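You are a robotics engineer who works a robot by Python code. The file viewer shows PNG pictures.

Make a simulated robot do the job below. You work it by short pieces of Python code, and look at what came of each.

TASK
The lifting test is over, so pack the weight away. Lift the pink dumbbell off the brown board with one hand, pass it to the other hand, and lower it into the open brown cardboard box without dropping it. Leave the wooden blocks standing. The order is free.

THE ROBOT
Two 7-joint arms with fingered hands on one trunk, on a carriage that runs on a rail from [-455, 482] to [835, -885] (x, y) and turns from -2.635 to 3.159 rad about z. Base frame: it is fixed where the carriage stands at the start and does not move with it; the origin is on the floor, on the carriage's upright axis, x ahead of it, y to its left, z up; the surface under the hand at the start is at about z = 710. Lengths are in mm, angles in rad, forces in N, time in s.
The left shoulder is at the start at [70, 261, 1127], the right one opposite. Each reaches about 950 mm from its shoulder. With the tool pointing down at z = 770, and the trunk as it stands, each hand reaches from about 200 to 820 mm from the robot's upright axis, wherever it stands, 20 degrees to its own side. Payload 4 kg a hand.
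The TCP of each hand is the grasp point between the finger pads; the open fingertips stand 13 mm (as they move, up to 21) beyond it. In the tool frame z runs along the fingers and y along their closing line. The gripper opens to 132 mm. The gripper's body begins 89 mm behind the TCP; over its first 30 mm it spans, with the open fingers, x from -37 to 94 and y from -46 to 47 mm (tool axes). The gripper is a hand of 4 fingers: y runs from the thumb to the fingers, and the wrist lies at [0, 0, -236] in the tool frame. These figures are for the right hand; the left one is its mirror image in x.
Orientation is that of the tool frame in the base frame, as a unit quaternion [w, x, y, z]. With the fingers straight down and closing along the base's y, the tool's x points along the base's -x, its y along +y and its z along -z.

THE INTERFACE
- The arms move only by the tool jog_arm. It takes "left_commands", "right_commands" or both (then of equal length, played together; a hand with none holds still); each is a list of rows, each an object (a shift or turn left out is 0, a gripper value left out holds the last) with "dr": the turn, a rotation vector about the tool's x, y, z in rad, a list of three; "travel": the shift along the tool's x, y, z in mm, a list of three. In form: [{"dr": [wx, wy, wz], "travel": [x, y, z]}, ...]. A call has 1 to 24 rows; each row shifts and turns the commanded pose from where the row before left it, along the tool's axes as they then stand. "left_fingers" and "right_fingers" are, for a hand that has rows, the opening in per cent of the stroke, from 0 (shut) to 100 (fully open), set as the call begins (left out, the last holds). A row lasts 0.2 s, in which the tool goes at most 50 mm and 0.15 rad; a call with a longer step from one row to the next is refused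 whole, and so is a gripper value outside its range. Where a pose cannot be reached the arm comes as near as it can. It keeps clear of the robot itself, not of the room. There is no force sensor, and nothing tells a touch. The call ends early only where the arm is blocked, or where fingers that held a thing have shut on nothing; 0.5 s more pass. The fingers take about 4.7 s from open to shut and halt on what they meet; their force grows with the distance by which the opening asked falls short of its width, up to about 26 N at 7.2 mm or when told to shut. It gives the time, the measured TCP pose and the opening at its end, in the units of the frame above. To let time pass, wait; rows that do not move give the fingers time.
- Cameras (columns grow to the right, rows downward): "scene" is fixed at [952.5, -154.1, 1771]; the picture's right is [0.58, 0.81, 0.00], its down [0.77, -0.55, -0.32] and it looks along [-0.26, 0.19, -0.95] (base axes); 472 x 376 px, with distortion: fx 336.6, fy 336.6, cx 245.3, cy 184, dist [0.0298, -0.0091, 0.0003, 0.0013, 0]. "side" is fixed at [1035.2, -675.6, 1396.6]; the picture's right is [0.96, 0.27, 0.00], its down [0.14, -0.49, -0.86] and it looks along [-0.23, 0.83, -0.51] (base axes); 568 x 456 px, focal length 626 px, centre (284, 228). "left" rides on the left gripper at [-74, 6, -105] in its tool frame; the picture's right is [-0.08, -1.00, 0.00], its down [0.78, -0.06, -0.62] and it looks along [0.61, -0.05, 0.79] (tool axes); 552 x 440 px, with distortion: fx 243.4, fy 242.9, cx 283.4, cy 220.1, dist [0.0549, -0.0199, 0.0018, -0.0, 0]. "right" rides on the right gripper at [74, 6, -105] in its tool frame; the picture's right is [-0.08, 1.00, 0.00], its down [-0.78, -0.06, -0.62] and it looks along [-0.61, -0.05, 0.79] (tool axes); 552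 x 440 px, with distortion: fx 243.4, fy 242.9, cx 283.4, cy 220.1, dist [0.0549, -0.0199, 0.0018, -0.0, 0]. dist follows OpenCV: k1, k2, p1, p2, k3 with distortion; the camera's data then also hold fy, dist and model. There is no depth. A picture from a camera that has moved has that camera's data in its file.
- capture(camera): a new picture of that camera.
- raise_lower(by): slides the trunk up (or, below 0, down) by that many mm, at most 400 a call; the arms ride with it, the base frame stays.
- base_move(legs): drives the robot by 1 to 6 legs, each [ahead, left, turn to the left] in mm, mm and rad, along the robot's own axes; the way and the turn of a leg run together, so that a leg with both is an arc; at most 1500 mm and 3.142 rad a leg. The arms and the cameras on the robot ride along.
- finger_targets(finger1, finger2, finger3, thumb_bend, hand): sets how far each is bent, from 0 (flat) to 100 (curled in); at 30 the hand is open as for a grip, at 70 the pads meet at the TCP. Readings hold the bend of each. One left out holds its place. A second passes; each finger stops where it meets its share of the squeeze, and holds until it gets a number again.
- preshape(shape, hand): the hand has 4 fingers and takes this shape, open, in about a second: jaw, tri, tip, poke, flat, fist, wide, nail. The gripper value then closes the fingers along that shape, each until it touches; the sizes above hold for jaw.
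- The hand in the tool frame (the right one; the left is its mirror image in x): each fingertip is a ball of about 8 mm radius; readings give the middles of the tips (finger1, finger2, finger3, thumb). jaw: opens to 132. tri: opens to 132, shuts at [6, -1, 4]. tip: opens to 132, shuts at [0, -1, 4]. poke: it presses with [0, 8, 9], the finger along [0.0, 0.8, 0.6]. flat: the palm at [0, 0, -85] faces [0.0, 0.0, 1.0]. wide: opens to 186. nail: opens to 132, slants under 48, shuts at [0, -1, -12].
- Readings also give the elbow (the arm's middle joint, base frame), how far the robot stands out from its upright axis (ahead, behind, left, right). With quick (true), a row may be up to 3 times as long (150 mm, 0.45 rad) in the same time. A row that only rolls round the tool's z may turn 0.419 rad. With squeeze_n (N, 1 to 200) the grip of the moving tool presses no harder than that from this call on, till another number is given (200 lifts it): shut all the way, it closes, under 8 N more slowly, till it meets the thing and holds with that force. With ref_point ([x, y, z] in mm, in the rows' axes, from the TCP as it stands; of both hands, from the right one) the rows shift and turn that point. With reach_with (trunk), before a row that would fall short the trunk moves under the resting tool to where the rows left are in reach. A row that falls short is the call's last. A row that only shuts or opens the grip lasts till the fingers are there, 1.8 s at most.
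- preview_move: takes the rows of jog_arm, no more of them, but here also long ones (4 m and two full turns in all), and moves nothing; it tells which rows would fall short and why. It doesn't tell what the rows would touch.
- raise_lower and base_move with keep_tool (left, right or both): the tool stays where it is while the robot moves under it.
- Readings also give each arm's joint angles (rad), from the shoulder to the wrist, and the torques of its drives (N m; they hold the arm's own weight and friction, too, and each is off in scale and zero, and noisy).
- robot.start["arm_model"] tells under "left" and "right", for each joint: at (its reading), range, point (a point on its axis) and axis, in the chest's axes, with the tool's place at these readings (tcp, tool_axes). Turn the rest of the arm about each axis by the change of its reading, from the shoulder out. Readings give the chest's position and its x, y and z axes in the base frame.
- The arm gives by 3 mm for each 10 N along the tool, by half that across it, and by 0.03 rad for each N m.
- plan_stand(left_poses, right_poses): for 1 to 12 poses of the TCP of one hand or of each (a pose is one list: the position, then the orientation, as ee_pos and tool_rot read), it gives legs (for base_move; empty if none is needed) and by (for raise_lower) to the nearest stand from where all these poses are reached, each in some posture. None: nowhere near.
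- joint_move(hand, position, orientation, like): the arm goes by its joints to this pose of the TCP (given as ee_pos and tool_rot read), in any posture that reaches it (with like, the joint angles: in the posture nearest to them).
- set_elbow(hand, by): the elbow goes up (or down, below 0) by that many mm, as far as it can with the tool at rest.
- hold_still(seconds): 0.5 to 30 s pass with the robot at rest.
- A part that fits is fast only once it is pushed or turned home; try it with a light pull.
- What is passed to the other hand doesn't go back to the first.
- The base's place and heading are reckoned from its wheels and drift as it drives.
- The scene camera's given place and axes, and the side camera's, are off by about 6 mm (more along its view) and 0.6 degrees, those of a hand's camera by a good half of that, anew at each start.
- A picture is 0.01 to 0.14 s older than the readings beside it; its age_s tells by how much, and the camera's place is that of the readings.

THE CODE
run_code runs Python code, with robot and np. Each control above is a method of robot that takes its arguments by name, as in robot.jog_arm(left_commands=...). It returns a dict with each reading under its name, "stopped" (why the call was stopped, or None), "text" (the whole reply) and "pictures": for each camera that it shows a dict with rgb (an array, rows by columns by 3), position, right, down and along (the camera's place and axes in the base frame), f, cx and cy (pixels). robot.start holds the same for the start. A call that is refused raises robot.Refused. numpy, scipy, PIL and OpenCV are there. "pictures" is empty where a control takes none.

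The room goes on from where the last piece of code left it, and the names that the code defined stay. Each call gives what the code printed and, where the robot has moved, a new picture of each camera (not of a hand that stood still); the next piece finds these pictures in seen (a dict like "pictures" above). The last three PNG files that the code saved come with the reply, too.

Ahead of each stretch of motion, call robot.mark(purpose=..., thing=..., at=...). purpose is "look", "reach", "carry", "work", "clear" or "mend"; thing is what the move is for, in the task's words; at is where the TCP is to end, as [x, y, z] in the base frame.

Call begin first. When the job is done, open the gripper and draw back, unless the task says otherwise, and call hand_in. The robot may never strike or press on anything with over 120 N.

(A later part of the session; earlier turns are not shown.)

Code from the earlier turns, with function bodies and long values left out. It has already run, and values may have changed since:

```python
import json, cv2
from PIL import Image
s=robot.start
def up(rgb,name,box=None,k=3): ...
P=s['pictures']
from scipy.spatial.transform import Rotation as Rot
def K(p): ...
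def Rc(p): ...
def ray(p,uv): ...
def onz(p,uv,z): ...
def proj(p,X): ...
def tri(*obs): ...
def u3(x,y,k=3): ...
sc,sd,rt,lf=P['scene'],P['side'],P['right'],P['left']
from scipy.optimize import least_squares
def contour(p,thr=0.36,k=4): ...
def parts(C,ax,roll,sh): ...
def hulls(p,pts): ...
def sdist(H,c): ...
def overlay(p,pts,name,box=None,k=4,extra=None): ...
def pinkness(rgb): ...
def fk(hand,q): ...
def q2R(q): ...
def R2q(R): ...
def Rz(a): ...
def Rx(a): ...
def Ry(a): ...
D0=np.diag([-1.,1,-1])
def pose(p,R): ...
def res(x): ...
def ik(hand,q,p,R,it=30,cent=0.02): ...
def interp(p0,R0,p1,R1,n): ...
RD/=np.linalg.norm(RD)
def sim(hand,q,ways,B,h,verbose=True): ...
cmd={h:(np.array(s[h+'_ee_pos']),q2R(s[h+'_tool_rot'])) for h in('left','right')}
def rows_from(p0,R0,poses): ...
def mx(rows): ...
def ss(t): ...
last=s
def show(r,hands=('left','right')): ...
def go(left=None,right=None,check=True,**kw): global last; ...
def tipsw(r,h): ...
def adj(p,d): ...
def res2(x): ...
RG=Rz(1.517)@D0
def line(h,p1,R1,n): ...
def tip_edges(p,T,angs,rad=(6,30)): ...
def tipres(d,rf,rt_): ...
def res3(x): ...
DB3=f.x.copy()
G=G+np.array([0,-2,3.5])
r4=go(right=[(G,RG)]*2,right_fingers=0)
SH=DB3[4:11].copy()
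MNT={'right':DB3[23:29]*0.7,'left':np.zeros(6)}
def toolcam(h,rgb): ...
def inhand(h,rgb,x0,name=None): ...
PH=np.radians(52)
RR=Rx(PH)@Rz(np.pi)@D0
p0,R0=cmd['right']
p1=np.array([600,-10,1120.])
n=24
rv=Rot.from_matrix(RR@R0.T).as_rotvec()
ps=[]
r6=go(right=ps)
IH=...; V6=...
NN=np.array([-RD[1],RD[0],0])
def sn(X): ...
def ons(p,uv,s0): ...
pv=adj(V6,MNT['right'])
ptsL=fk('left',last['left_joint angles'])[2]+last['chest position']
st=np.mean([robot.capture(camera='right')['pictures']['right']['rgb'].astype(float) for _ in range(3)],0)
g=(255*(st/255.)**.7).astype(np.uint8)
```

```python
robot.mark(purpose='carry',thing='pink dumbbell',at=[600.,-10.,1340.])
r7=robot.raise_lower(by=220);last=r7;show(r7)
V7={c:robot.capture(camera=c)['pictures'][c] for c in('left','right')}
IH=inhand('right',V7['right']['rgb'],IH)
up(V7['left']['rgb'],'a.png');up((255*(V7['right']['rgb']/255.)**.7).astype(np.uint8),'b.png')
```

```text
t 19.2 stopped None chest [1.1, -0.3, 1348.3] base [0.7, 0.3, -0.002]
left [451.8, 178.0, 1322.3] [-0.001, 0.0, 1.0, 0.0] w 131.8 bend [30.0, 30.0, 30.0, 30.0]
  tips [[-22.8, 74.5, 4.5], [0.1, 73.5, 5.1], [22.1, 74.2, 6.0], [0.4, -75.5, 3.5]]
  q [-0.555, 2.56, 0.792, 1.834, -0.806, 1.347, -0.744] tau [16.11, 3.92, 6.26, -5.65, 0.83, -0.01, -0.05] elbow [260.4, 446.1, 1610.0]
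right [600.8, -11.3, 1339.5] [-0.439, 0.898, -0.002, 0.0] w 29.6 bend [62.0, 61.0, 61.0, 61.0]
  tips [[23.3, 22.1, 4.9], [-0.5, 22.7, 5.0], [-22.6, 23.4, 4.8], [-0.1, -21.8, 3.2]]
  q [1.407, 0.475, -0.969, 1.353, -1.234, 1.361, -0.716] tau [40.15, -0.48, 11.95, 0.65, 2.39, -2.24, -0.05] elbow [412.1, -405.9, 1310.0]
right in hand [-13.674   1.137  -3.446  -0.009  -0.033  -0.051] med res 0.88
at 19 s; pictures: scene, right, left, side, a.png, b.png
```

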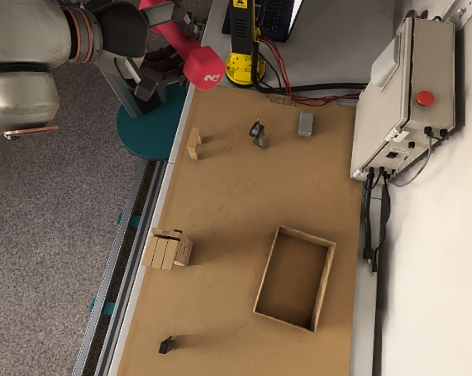

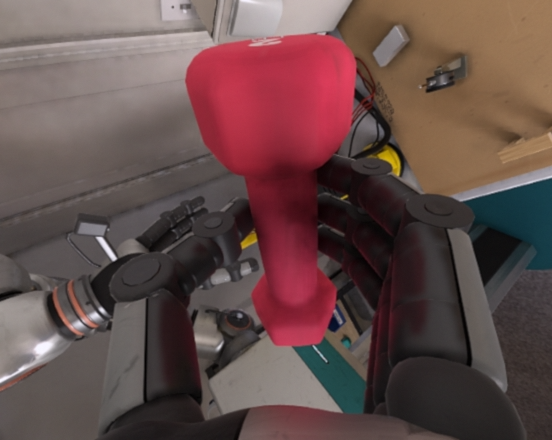

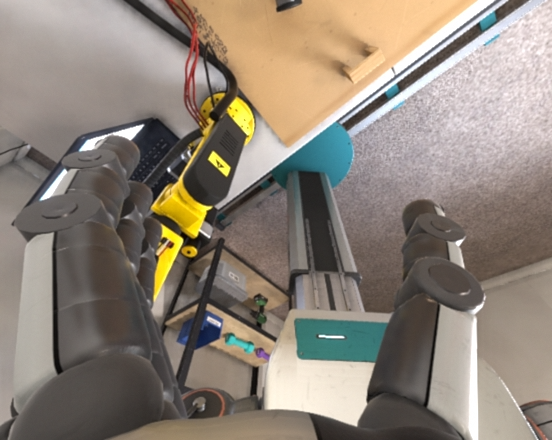

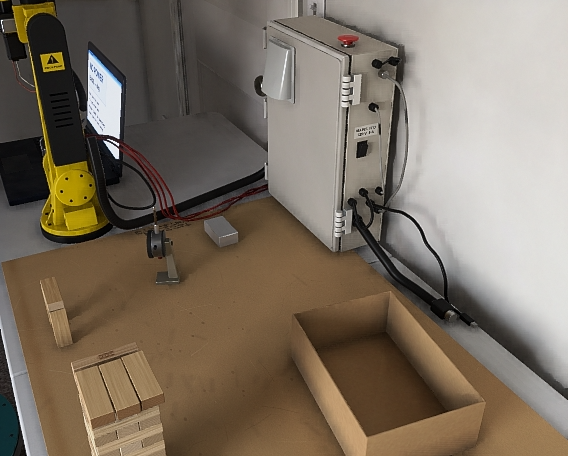

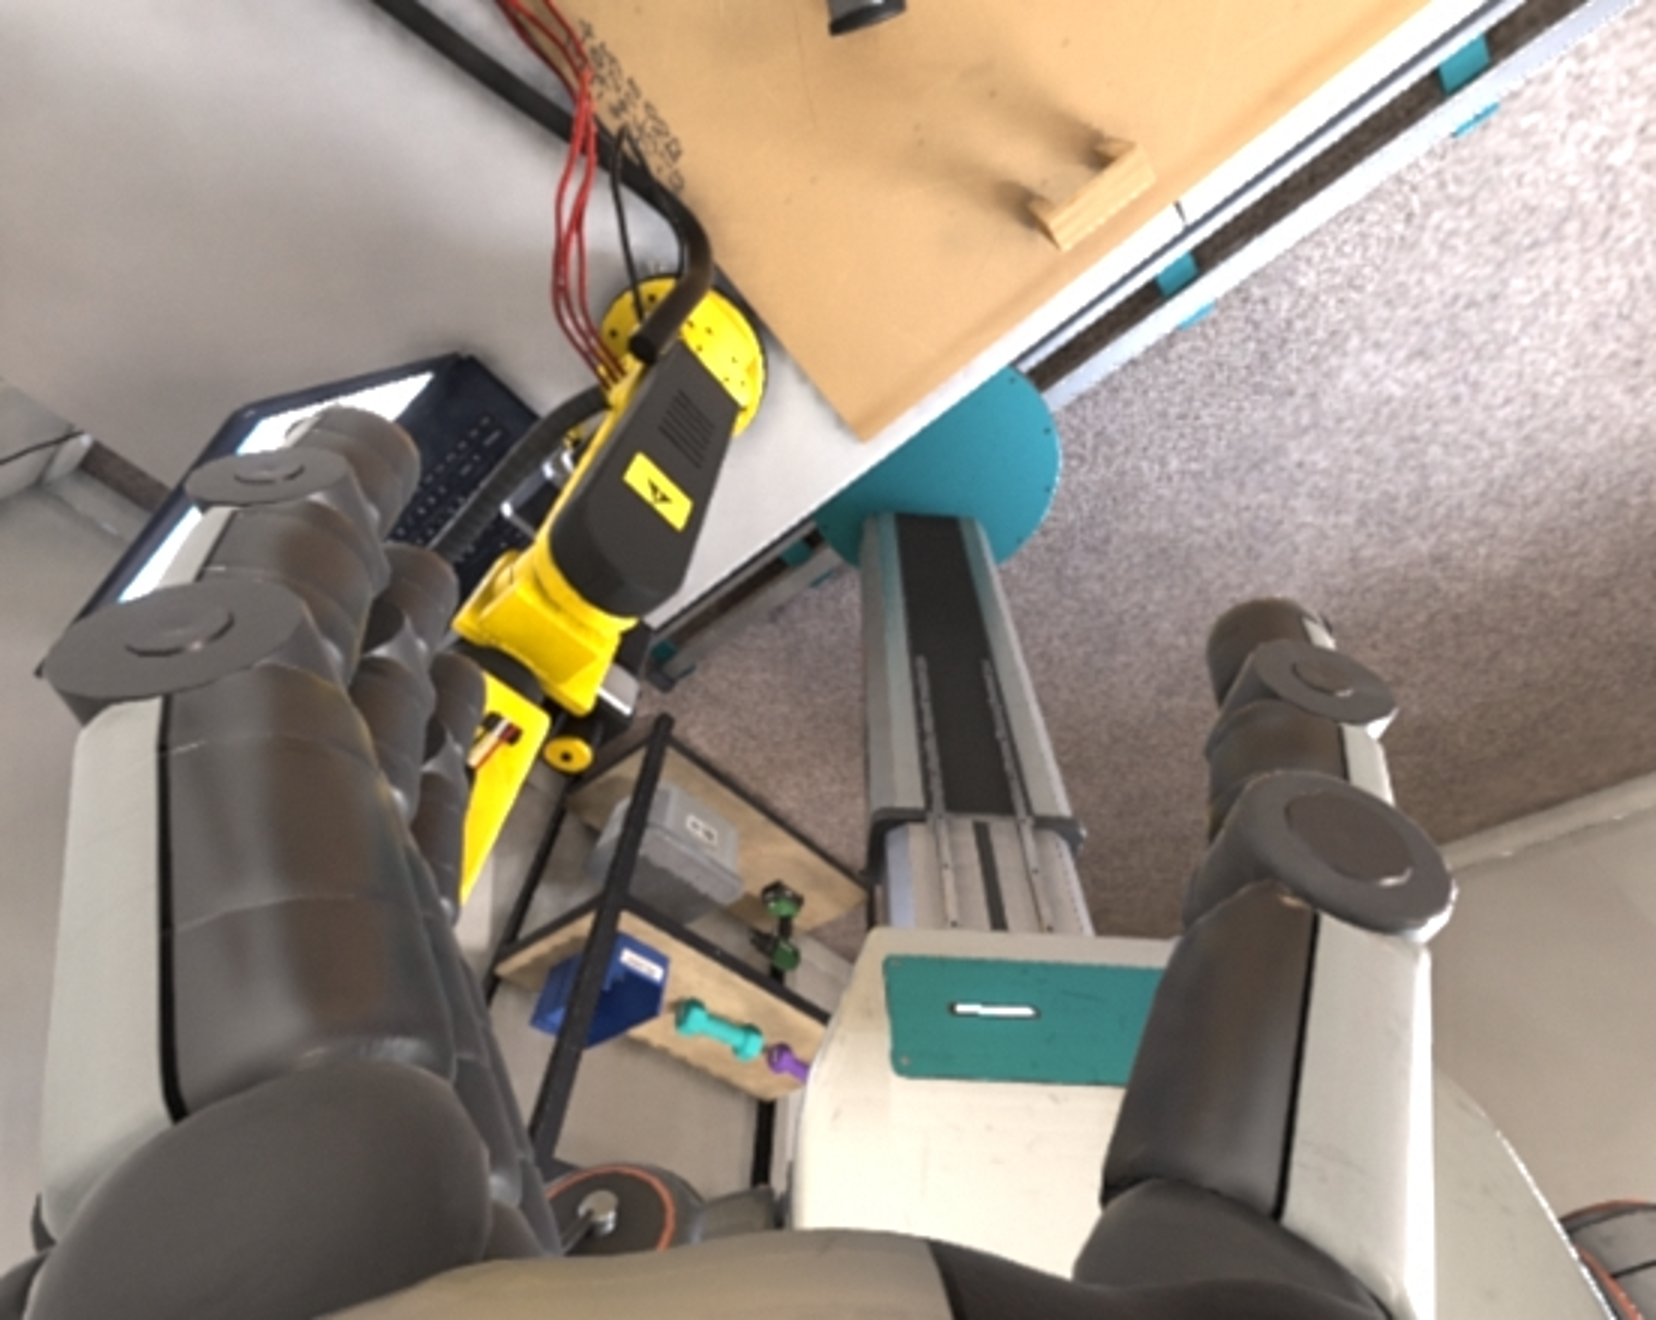

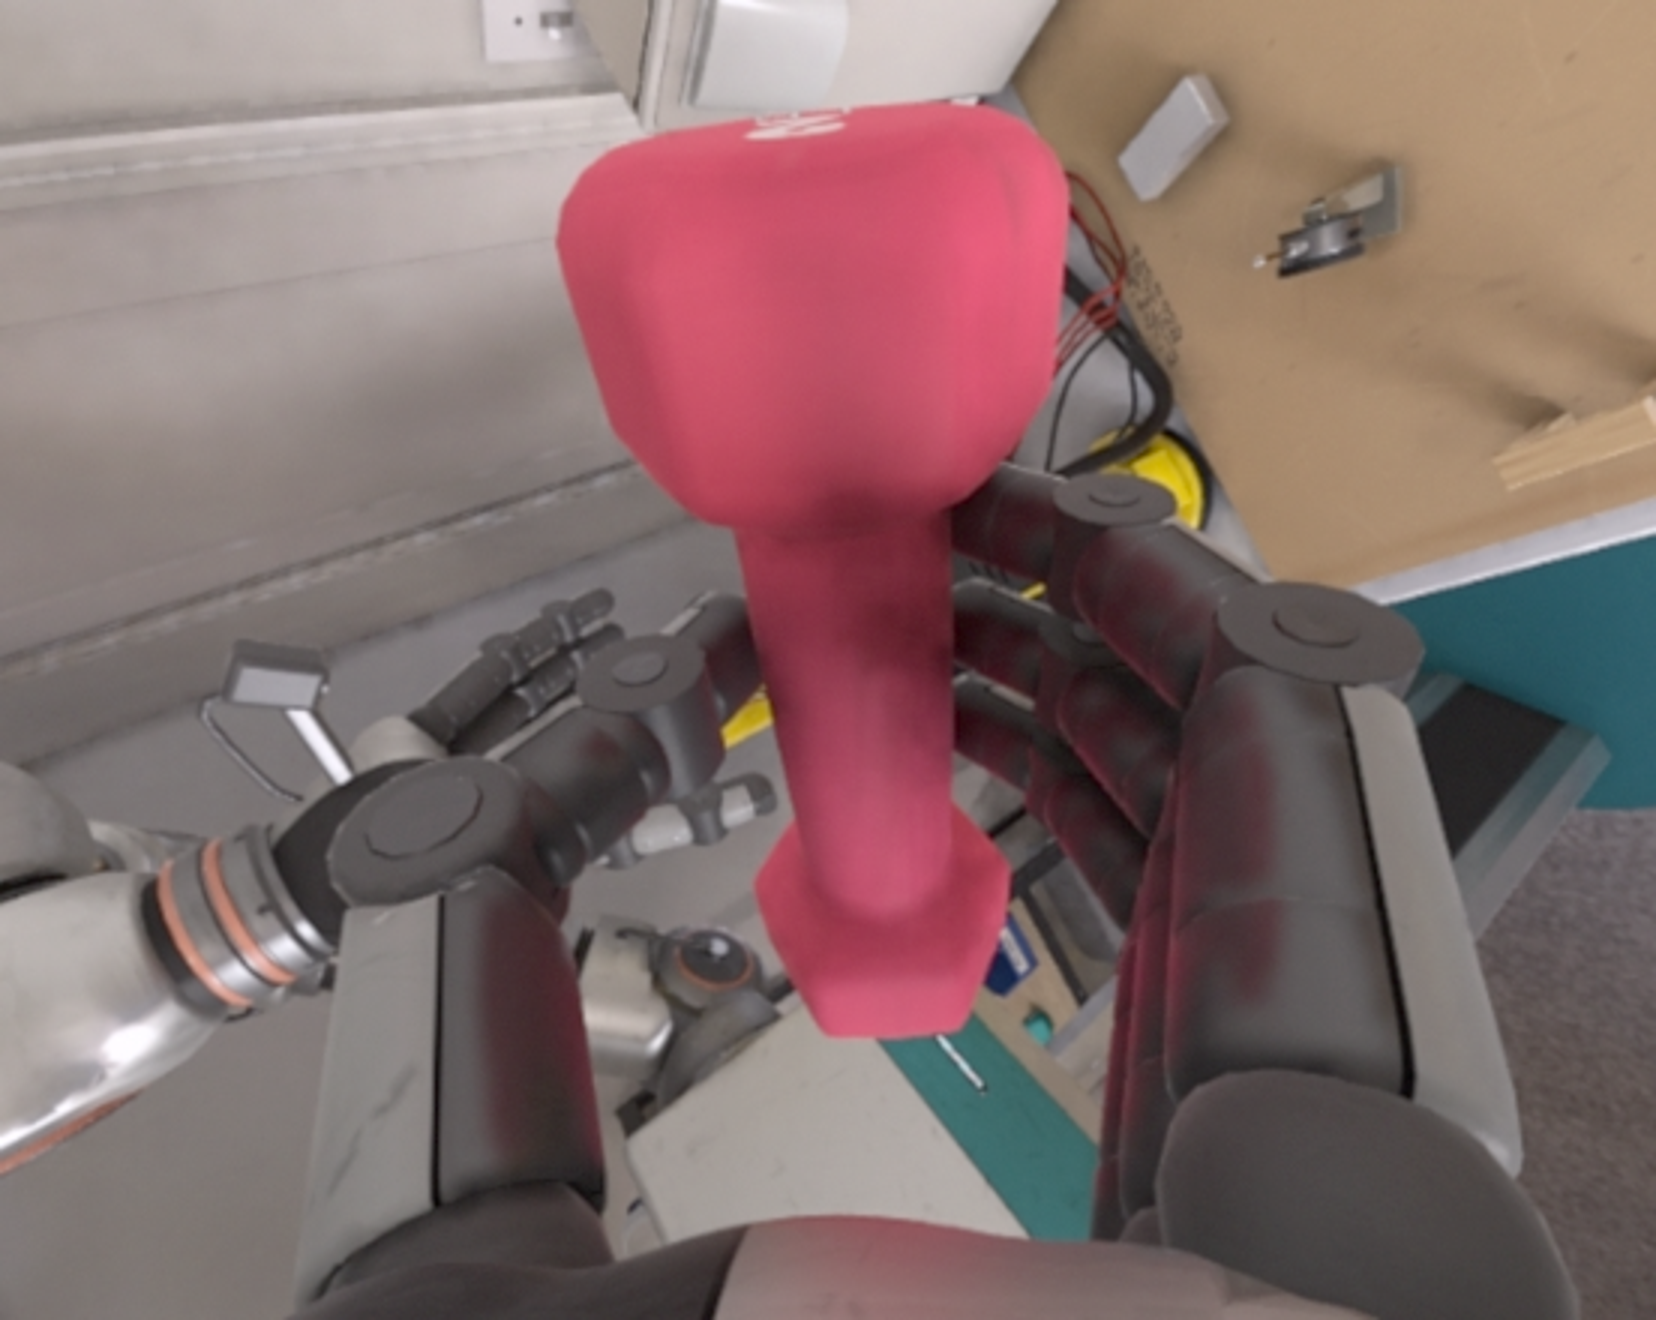

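```python
L7=V7['left'];R7=adj(V7['right'],MNT['right']);S7=seen['side']
for nm,a,b in[('pulley',u3(567,753),(4,-1)),('corner',u3(586,714),(12.3,6)),('label',u3(658,492),(52.5,61))]:
    X,e=tri((L7,a),(S7,b));print(nm,X,sn(X),e)
for uv in[(550,718),(485,672),(462,903),(455,625)]:
    print(uv,[sn(ons(L7,u3(*uv),s0)) for s0 in(20,0,-20,-40)])
for uv in[(725,748),(770,722),(762,685)]:
    print('R',uv,[sn(ons(R7,u3(*uv),s0)) for s0 in(20,-40)])
def draw(p,lines,name,k=3,box=None,gam=.7):
    im=cv2.resize((255*(p['rgb']/255.)**gam).astype(np.uint8),None,fx=k,fy=k,interpolation=cv2.INTER_CUBIC)
    for lab,Ln in lines:
        uv=((proj(p,np.array(Ln))+.5)*k-.5).round().astype(np.int32)
        cv2.polylines(im,[uv],False,(0,255,0),1);cv2.putText(im,lab,tuple(int(v) for v in uv[0]),0,.45,(0,255,255),1)
    im=Image.fromarray(im)
    if box: im=im.crop([b*k for b in box])
    im.save(name)
lines=[(str(z),[RD*-10+NN*n_+[0,0,z] for n_ in(415,440,465)]) for z in range(1200,1601,50)]
draw(R7,lines,'a.png',5,(0,180,300,440));draw(L7,lines[:4],'b.png',4,(50,120,300,440));up(S7['rgb'],'c.png',(0,0,120,90),10)
```

```text
pulley [ 256.   301.  1174.3] [ -43.  393. 1174.] [4.4, 4.4]
corner [ 276.1  292.  1165.9] [ -23.  401. 1166.] [3.4, 3.4]
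label [ 353.9  268.2 1082.9] [  48.  441. 1083.] [3.6, 3.6]
(550, 718) [array([  20.,  434., 1222.]), array([  -0.,  427., 1202.]), array([ -20.,  419., 1182.]), array([ -40.,  412., 1162.])]
(485, 672) [array([  20.,  462., 1221.]), array([   0.,  457., 1201.]), array([ -20.,  453., 1181.]), array([ -40.,  448., 1161.])]
(462, 903) [array([  20.,  433., 1300.]), array([   0.,  426., 1287.]), array([ -20.,  419., 1275.]), array([ -40.,  411., 1263.])]
(455, 625) [array([  20.,  479., 1211.]), array([   0.,  476., 1190.]), array([ -20.,  473., 1169.]), array([ -40.,  470., 1148.])]
R (725, 748) [array([  20.,  416., 1267.]), array([ -40.,  414., 1252.])]
R (770, 722) [array([  20.,  416., 1229.]), array([ -40.,  415., 1209.])]
R (762, 685) [array([  20.,  443., 1221.]), array([ -40.,  445., 1200.])]
at 19 s; pictures: a.png, b.png, c.png
```

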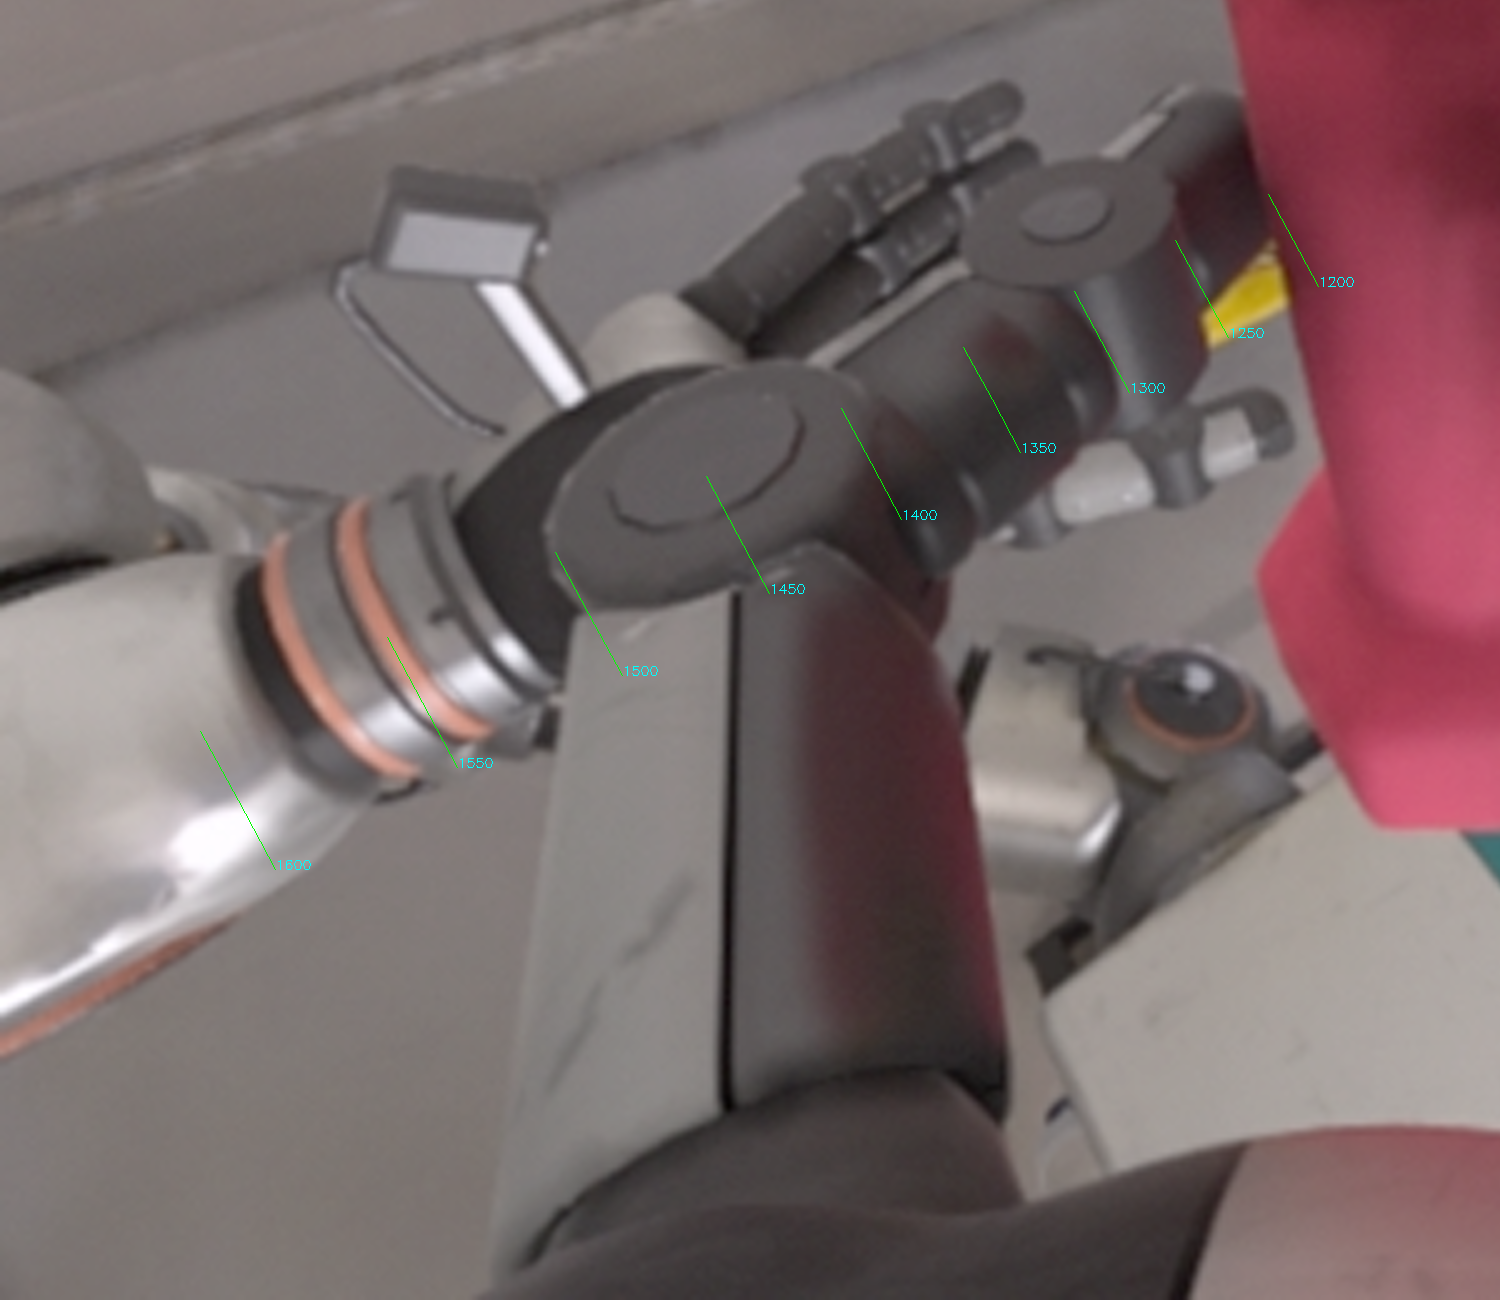

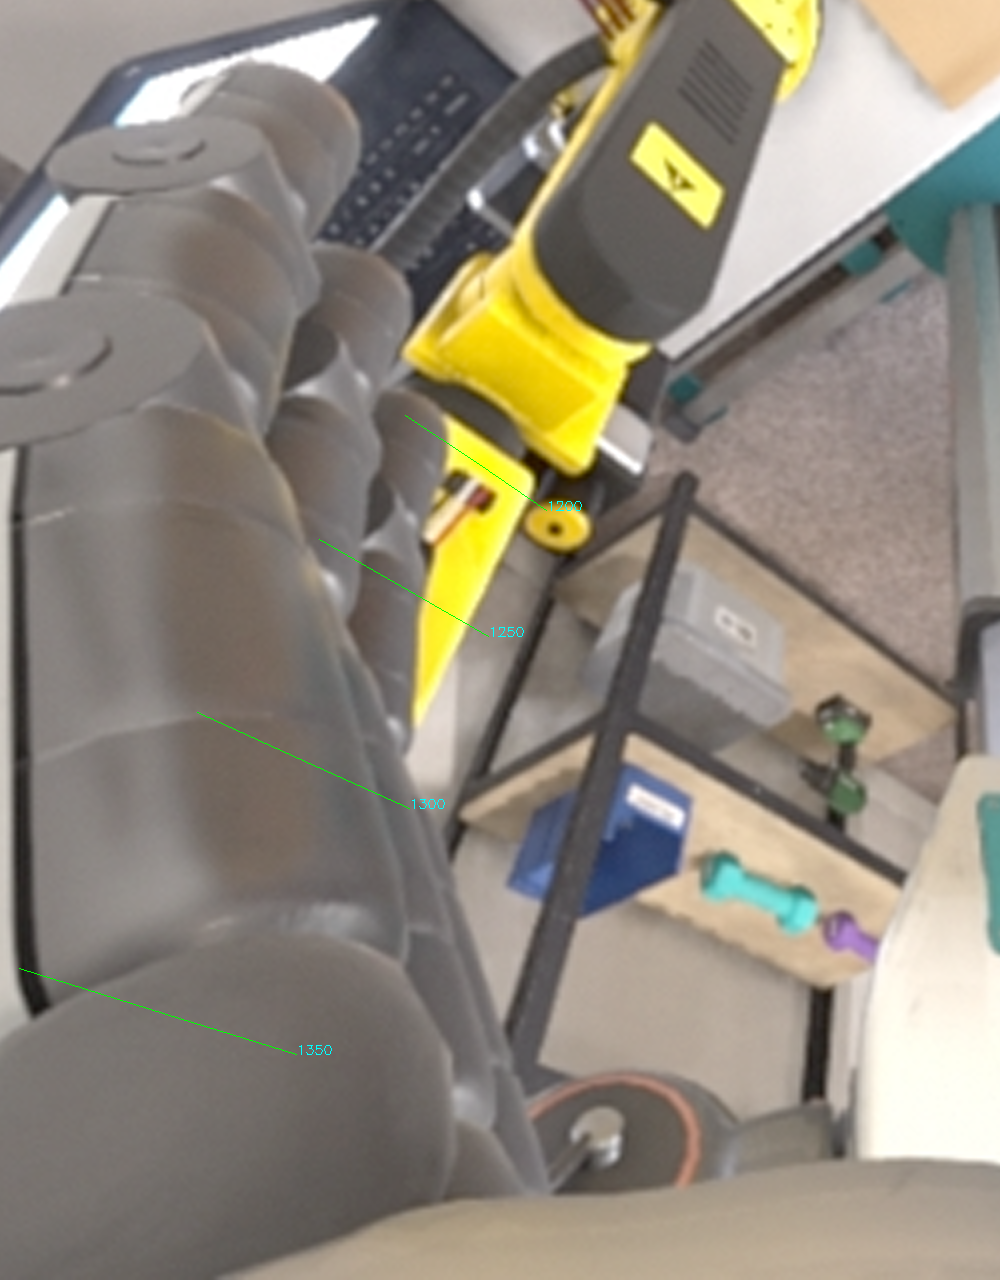

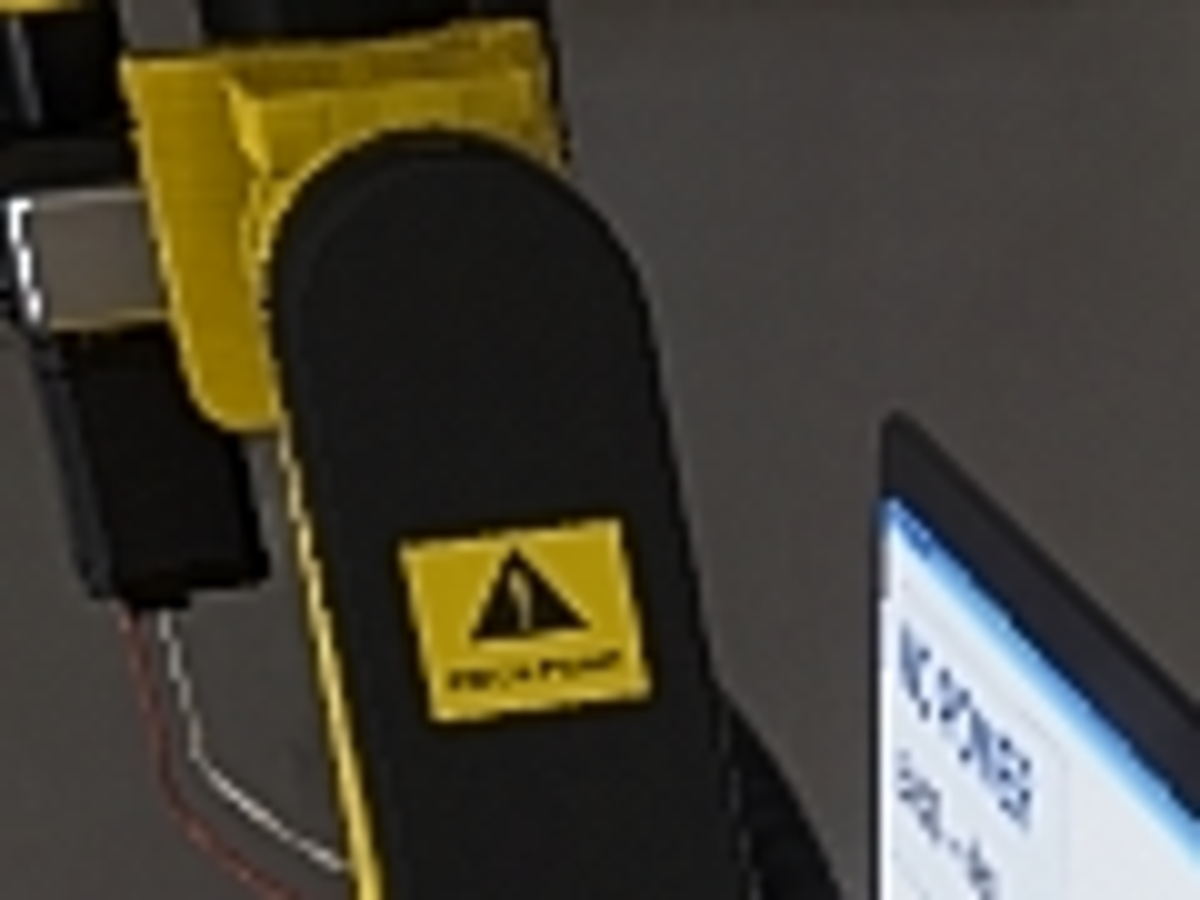

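```python
robot.mark(purpose='carry',thing='pink dumbbell',at=[600.,-10.,1450.])
r8=robot.raise_lower(by=110);last=r8;show(r8)
V8={c:robot.capture(camera=c)['pictures'][c] for c in('left','right')}
IH=inhand('right',V8['right']['rgb'],IH)
lines=[(str(z),[RD*-22+NN*n_+[0,0,z] for n_ in(415,440,465)]) for z in range(1200,1601,50)]
draw(adj(V8['right'],MNT['right']),lines,'a.png',5,(0,180,300,440));draw(V8['left'],lines[:6],'b.png',4,(50,120,300,440))
```

```text
t 21.1 stopped None chest [1.5, -0.1, 1457.5] base [0.7, 0.3, -0.002]
left [452.0, 177.8, 1432.7] [-0.001, 0.0, 1.0, 0.0] w 131.8 bend [30.0, 30.0, 30.0, 30.0]
  tips [[-22.8, 74.5, 4.5], [0.1, 73.5, 5.1], [22.1, 74.2, 6.0], [0.4, -75.5, 3.5]]
  q [-0.557, 2.56, 0.792, 1.834, -0.806, 1.347, -0.744] tau [16.0, 4.69, 7.06, -5.69, 0.83, -0.04, -0.13] elbow [259.9, 447.9, 1720.7]
right [600.9, -11.4, 1449.7] [-0.439, 0.898, -0.002, -0.001] w 29.4 bend [62.0, 61.0, 61.0, 61.0]
  tips [[23.3, 22.1, 4.9], [-0.5, 22.7, 5.0], [-22.6, 23.4, 4.8], [-0.1, -23.5, 3.6]]
  q [1.405, 0.473, -0.965, 1.353, -1.236, 1.361, -0.716] tau [39.86, -0.24, 12.09, 0.75, 2.32, -2.18, 0.02] elbow [412.4, -410.7, 1419.1]
right in hand [-13.608   1.05   -3.278  -0.009  -0.031  -0.053] med res 0.87
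at 21 s; pictures: scene, right, left, side, a.png, b.png
```

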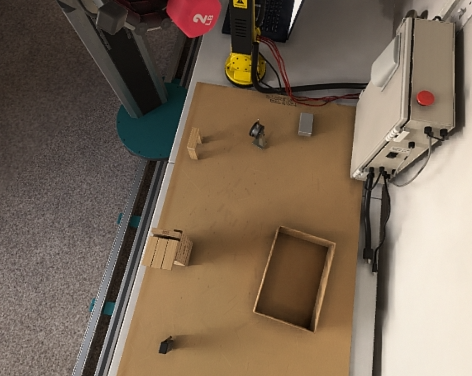

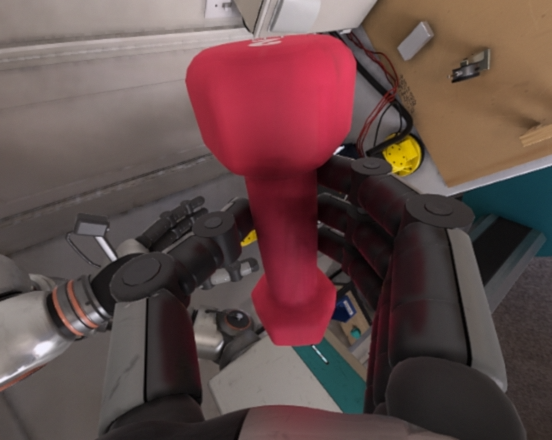

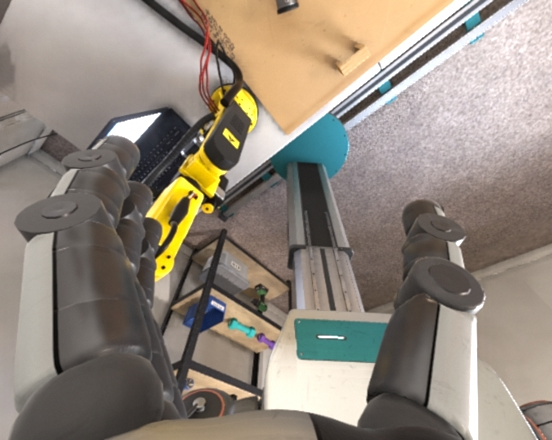

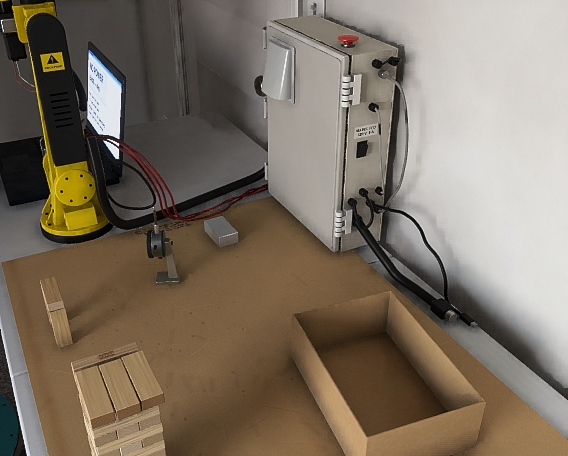

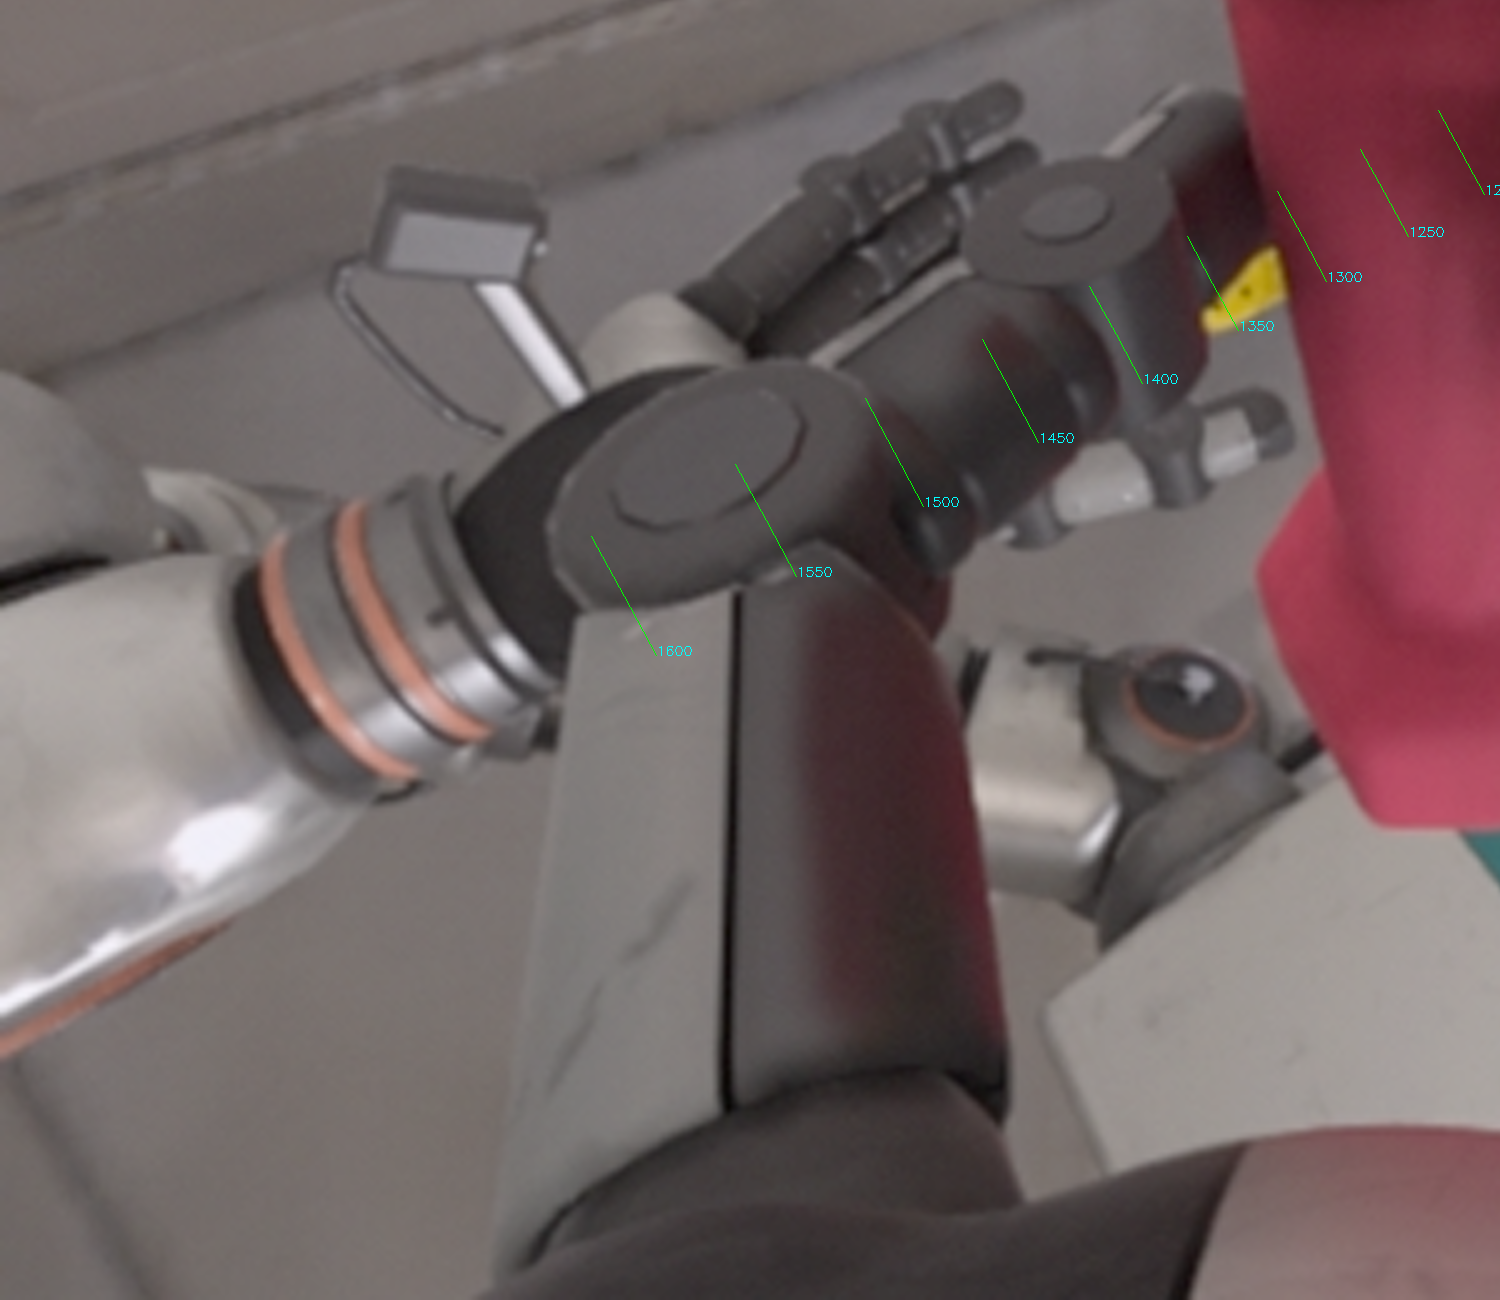

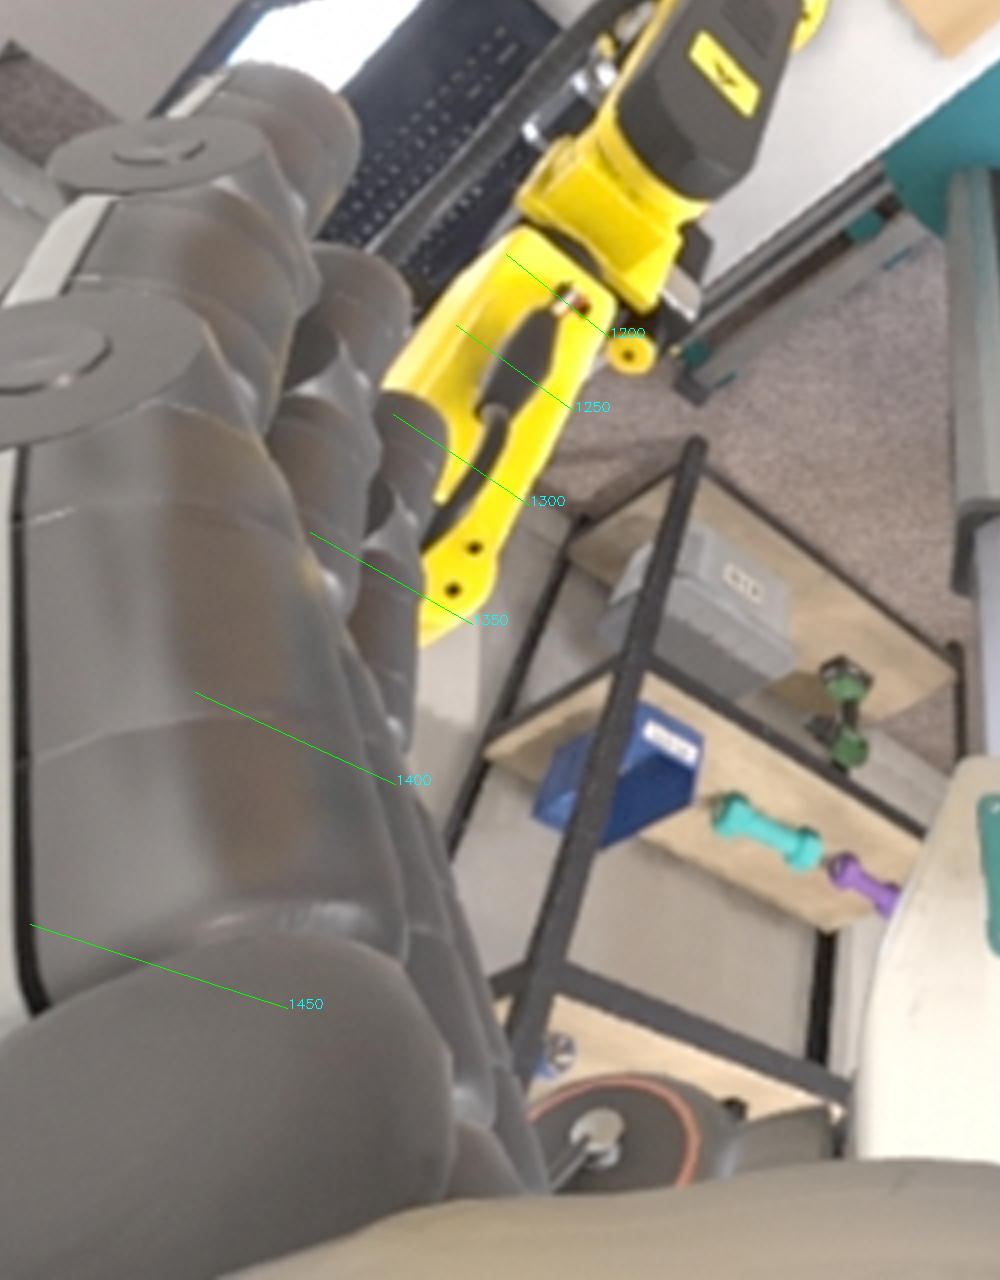

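```python
B=RD*550+[0,0,1457.]
RL=Rx(-PH)@D0
HR=B+[560,100,-8];HL=HR+[-28,0,0]
sim('right',last['right_joint angles'],[(HR,RR),(HR-110*RR[:,2],RR)],B,0)
RB=Rz(-0.94)@Rx(np.radians(16))@D0
print(RB.round(2))
sim('left',last['left_joint angles'],[(HL-80*RL[:,2],RL),(HL,RL),([989,0,845+400],RB),([989,0,745+400],RB)],B,0)
d=Rz(0.002)@(RD*550)
robot.mark(purpose='carry',thing='pink dumbbell',at=[978.,-411.,1450.])
r9=robot.base_move(legs=[[float(d[0]),float(d[1]),0.0]]);last=r9;show(r9)
IH=inhand('right',robot.capture(camera='right')['pictures']['right']['rgb'],IH)
pt=toolcam('right',None)
def onx(p,uv,x):
    o,v=ray(p,uv);return (o+v*(x-o[0])/v[0]).round(1)
print('thumb mid',onx(pt,(141,271),11),'thumb dist',onx(pt,(213,222),10),'f mid',onx(pt,(438,209),33),'f dist',onx(pt,(371,165),32),'outer',onx(pt,(110,285),10),onx(pt,(474,216),32))
```

```text
right [ 937. -300. 1449.] err 0.0 q [ 1.49  0.32 -1.11  1.4  -1.28  1.19 -0.53] margin 0.72 elbow [ 810. -752. 1441.] wrist [ 938. -486. 1595.]
right [ 937. -387. 1517.] err 0.0 q [ 1.59  0.48 -1.08  1.41 -1.12  1.31 -0.58] margin 0.7 elbow [ 790. -809. 1479.] wrist [ 938. -573. 1662.]
[[-0.59  0.78  0.22]
 [ 0.81  0.57  0.16]
 [ 0.    0.28 -0.96]]
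left [ 909. -237. 1498.] err 0.0 q [-0.84  2.21  0.92  1.67 -0.32  1.08 -1.24] margin 0.31 elbow [ 640.  146. 1604.] wrist [ 910.  -51. 1644.]
left [ 909. -300. 1449.] err 0.0 q [-0.82  2.34  0.77  1.8  -0.19  0.83 -1.35] margin 0.23 elbow [ 664.  115. 1627.] wrist [ 910. -114. 1594.]
left [ 989    0 1245] err 0.0 q [-0.83  2.42  0.43  1.57 -1.24  0.94 -1.99] margin 0.15 elbow [ 678.   98. 1631.] wrist [ 936.  -38. 1472.]
left [ 989    0 1145] err 0.0 q [-1.05  2.42  0.47  1.53 -1.38  0.8  -1.88] margin 0.1 elbow [ 712.   96. 1577.] wrist [ 936.  -38. 1372.]
t 24.9 stopped None chest [378.1, -400.5, 1457.8] base [378.6, -401.0, 0.002]
left [829.5, -222.5, 1431.8] [-0.001, 0.0, 1.0, 0.0] w 131.8 bend [30.0, 30.0, 30.0, 30.0]
  tips [[-22.8, 74.5, 4.5], [0.1, 73.5, 5.1], [22.1, 74.2, 6.0], [0.4, -75.5, 3.5]]
  q [-0.557, 2.56, 0.794, 1.833, -0.805, 1.349, -0.744] tau [15.1, 3.89, 6.19, -5.58, 0.76, -0.02, -0.06] elbow [636.1, 50.5, 1722.9]
right [979.1, -411.1, 1450.2] [-0.44, 0.898, -0.002, -0.002] w 29.4 bend [62.0, 61.0, 61.0, 61.0]
  tips [[23.3, 22.1, 4.9], [-0.5, 22.7, 5.0], [-22.6, 23.4, 4.8], [-0.1, -23.5, 3.6]]
  q [1.407, 0.473, -0.965, 1.351, -1.236, 1.363, -0.716] tau [39.11, -0.12, 11.84, 0.88, 2.36, -2.25, -0.03] elbow [789.0, -808.4, 1419.6]
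right in hand [-13.663   0.944  -3.011  -0.01   -0.028  -0.053] med res 0.74
thumb mid [ 11.  -50.8 -47.5] thumb dist [ 10.  -31.4 -19.8] f mid [ 33.   45.8 -50.2] f dist [ 32.   36.5 -18.4] outer [ 10.  -60.  -52.2] [ 32.   53.9 -53. ]
at 25 s; pictures: scene, right, left, side
```

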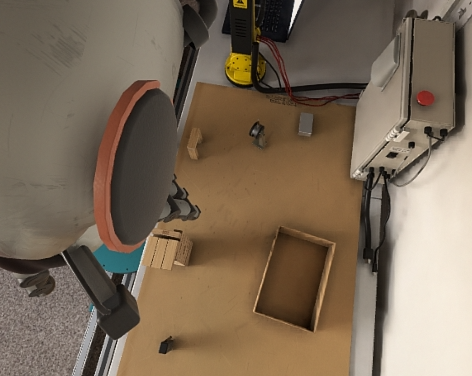

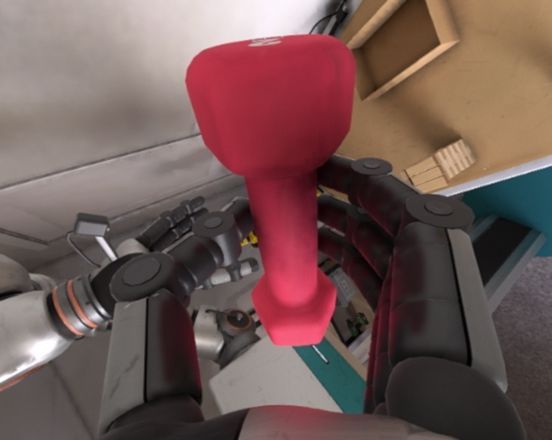

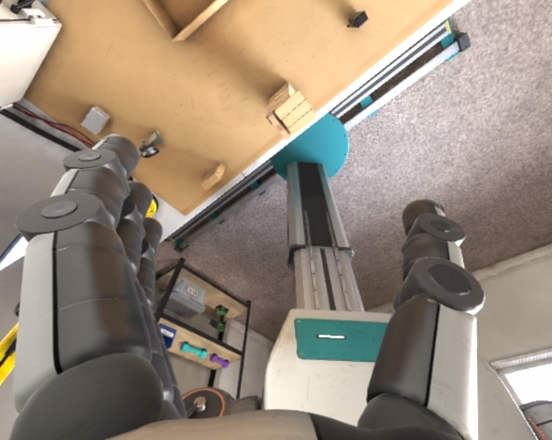

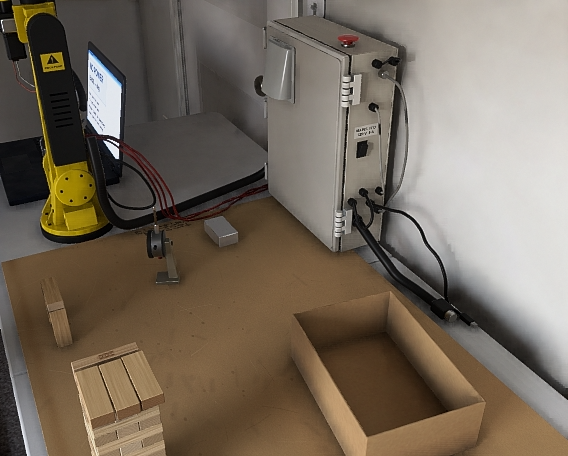

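```python
def sync(r):
    for h in('left','right'): cmd[h]=(np.array(r[h+'_ee_pos']),q2R(r[h+'_tool_rot']))
sync(last)
TH=np.radians(91)
def left_target(pR,Rr,IH,e2=15.3,depth=2.):
    Cw=pR+Rr@IH[:3];ax=Rr@np.array([1,IH[3],IH[4]]);ax/=np.linalg.norm(ax)
    z=Rot.from_rotvec(-TH*ax).as_matrix()@Rr[:,2];z-=ax*(z@ax);z/=np.linalg.norm(z)
    x=-ax;R=np.c_[x,np.cross(z,x),z]
    return Cw-e2*ax+depth*z,R
HR=np.array([945,-295,1410.])
HL,RL=left_target(HR,RR,IH);print(HL,RL.round(3))
B=np.array(last['chest position'])
sim('left',last['left_joint angles'],[(HL-70*RL[:,2],RL),(HL,RL)],B,0)
print(robot.preview_move(left_commands=rows_from(*cmd['left'],[(HL-70*RL[:,2],RL),(HL,RL)]),right_commands=rows_from(*cmd['right'],[(HR,RR),(HR,RR)]))['text'])
def skel(w):
    d=(w-30)/2;out=[]
    F=np.array([[22.5+d,5,8.3],[36.5+.85*d,-18.4,10],[46+.55*d,-50,11],[33,-92,12]]);T=np.array([[-23.5-d,3.6,9.5],[-31.4-.9*d,-19.8,11],[-51-.55*d,-47.5,12],[-33,-92,13]])
    for nm,x,A in[('f',-23,F),('f',0,F),('f',23,F),('t',0,T)]:
        for i in range(3):
            for t in np.linspace(0,1,8):
                q=A[i]*(1-t)+A[i+1]*t;out.append([x,q[0],q[1],q[2]])
    for x in(-25,0,25):
        for y in(-34,-17,0,17,34): out.append([x,y,-98,13])
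    return np.array(out)
def dbs(): return np.array([[x,0,0,17.3 if abs(x)<50 else 29] for x in list(range(-45,46,5))+[-68,68]],float)
def gap(A,B_): return (np.linalg.norm(A[:,None,:3]-B_[None,:,:3],axis=2)-A[:,None,3]-B_[None,:,3]).min().round(1)
def W(S,p,R): return np.c_[S[:,:3]@R.T+p,S[:,3]]
pl=line('left',HL-70*RL[:,2],RL,10);pl+=[pl[-1]]*2;pr=line('right',HR,RR,12)
print('gaps',[(gap(W(skel(max(66,132-5*i)),*a),W(skel(30),*b)),gap(W(skel(max(66,132-5*i)),*a),W(dbs(),b[0]+b[1]@IH[:3],b[1]))) for i,(a,b) in enumerate(zip(pl,pr))])
print('approach',[gap(W(skel(66),HL-d*RL[:,2],RL),W(skel(30),HR,RR)) for d in range(70,-1,-10)])
print('close',[gap(W(skel(w),HL,RL),W(skel(30),HR,RR)) for w in(60,50,40,30)])
print('open',[gap(W(skel(30),HL,RL),W(skel(w),HR,RR)) for w in(40,50,60,66)])
print('retreat',[gap(W(skel(30),HL,RL),W(skel(62),HR-d*RR[:,2],RR)) for d in range(0,91,10)])
```

```text
[ 916.06236582 -298.96343543 1409.17014243] [[-1.     0.028  0.009]
 [ 0.016  0.777 -0.629]
 [-0.025 -0.629 -0.777]]
left [ 915. -255. 1464.] err 0.0 q [-0.83  2.32  0.92  1.65 -0.5   1.09 -1.13] margin 0.24 elbow [ 662.  115. 1628.] wrist [ 913. -106. 1647.]
left [ 916. -299. 1409.] err 0.0 q [-0.84  2.42  0.79  1.74 -0.43  0.88 -1.19] margin 0.14 elbow [ 683.   89. 1638.] wrist [ 914. -150. 1593.]
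every row is in reach
left fingertips at the last pose, as now bent (base frame): [[939.0, -244.0, 1361.0], [916.0, -244.0, 1360.0], [893.0, -243.0, 1360.0], [912.0, -360.0, 1455.0]]
right fingertips at the last pose, as now bent (base frame): [[966.0, -304.0, 1389.0], [943.0, -304.0, 1388.0], [920.0, -304.0, 1388.0], [943.0, -278.0, 1426.0]]
gaps [(np.float64(151.2), np.float64(88.7)), (np.float64(142.1), np.float64(80.7)), (np.float64(127.7), np.float64(68.0)), (np.float64(109.2), np.float64(51.6)), (np.float64(88.8), np.float64(38.1)), (np.float64(70.6), np.float64(32.0)), (np.float64(52.6), np.float64(34.5)), (np.float64(35.9), np.float64(42.2)), (np.float64(22.9), np.float64(50.2)), (np.float64(15.9), np.float64(53.1)), (np.float64(13.1), np.float64(49.9)), (np.float64(12.1), np.float64(46.8))]
approach [np.float64(12.2), np.float64(9.6), np.float64(8.8), np.float64(8.2), np.float64(7.8), np.float64(7.4), np.float64(7.1), np.float64(6.9)]
close [np.float64(6.8), np.float64(6.8), np.float64(6.8), np.float64(4.1)]
open [np.float64(6.8), np.float64(6.6), np.float64(6.6), np.float64(6.7)]
retreat [np.float64(6.6), np.float64(7.0), np.float64(7.3), np.float64(7.8), np.float64(8.3), np.float64(9.1), np.float64(10.1), np.float64(12.7), np.float64(17.8), np.float64(24.5)]
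at 25 s; pictures: scene, side
```

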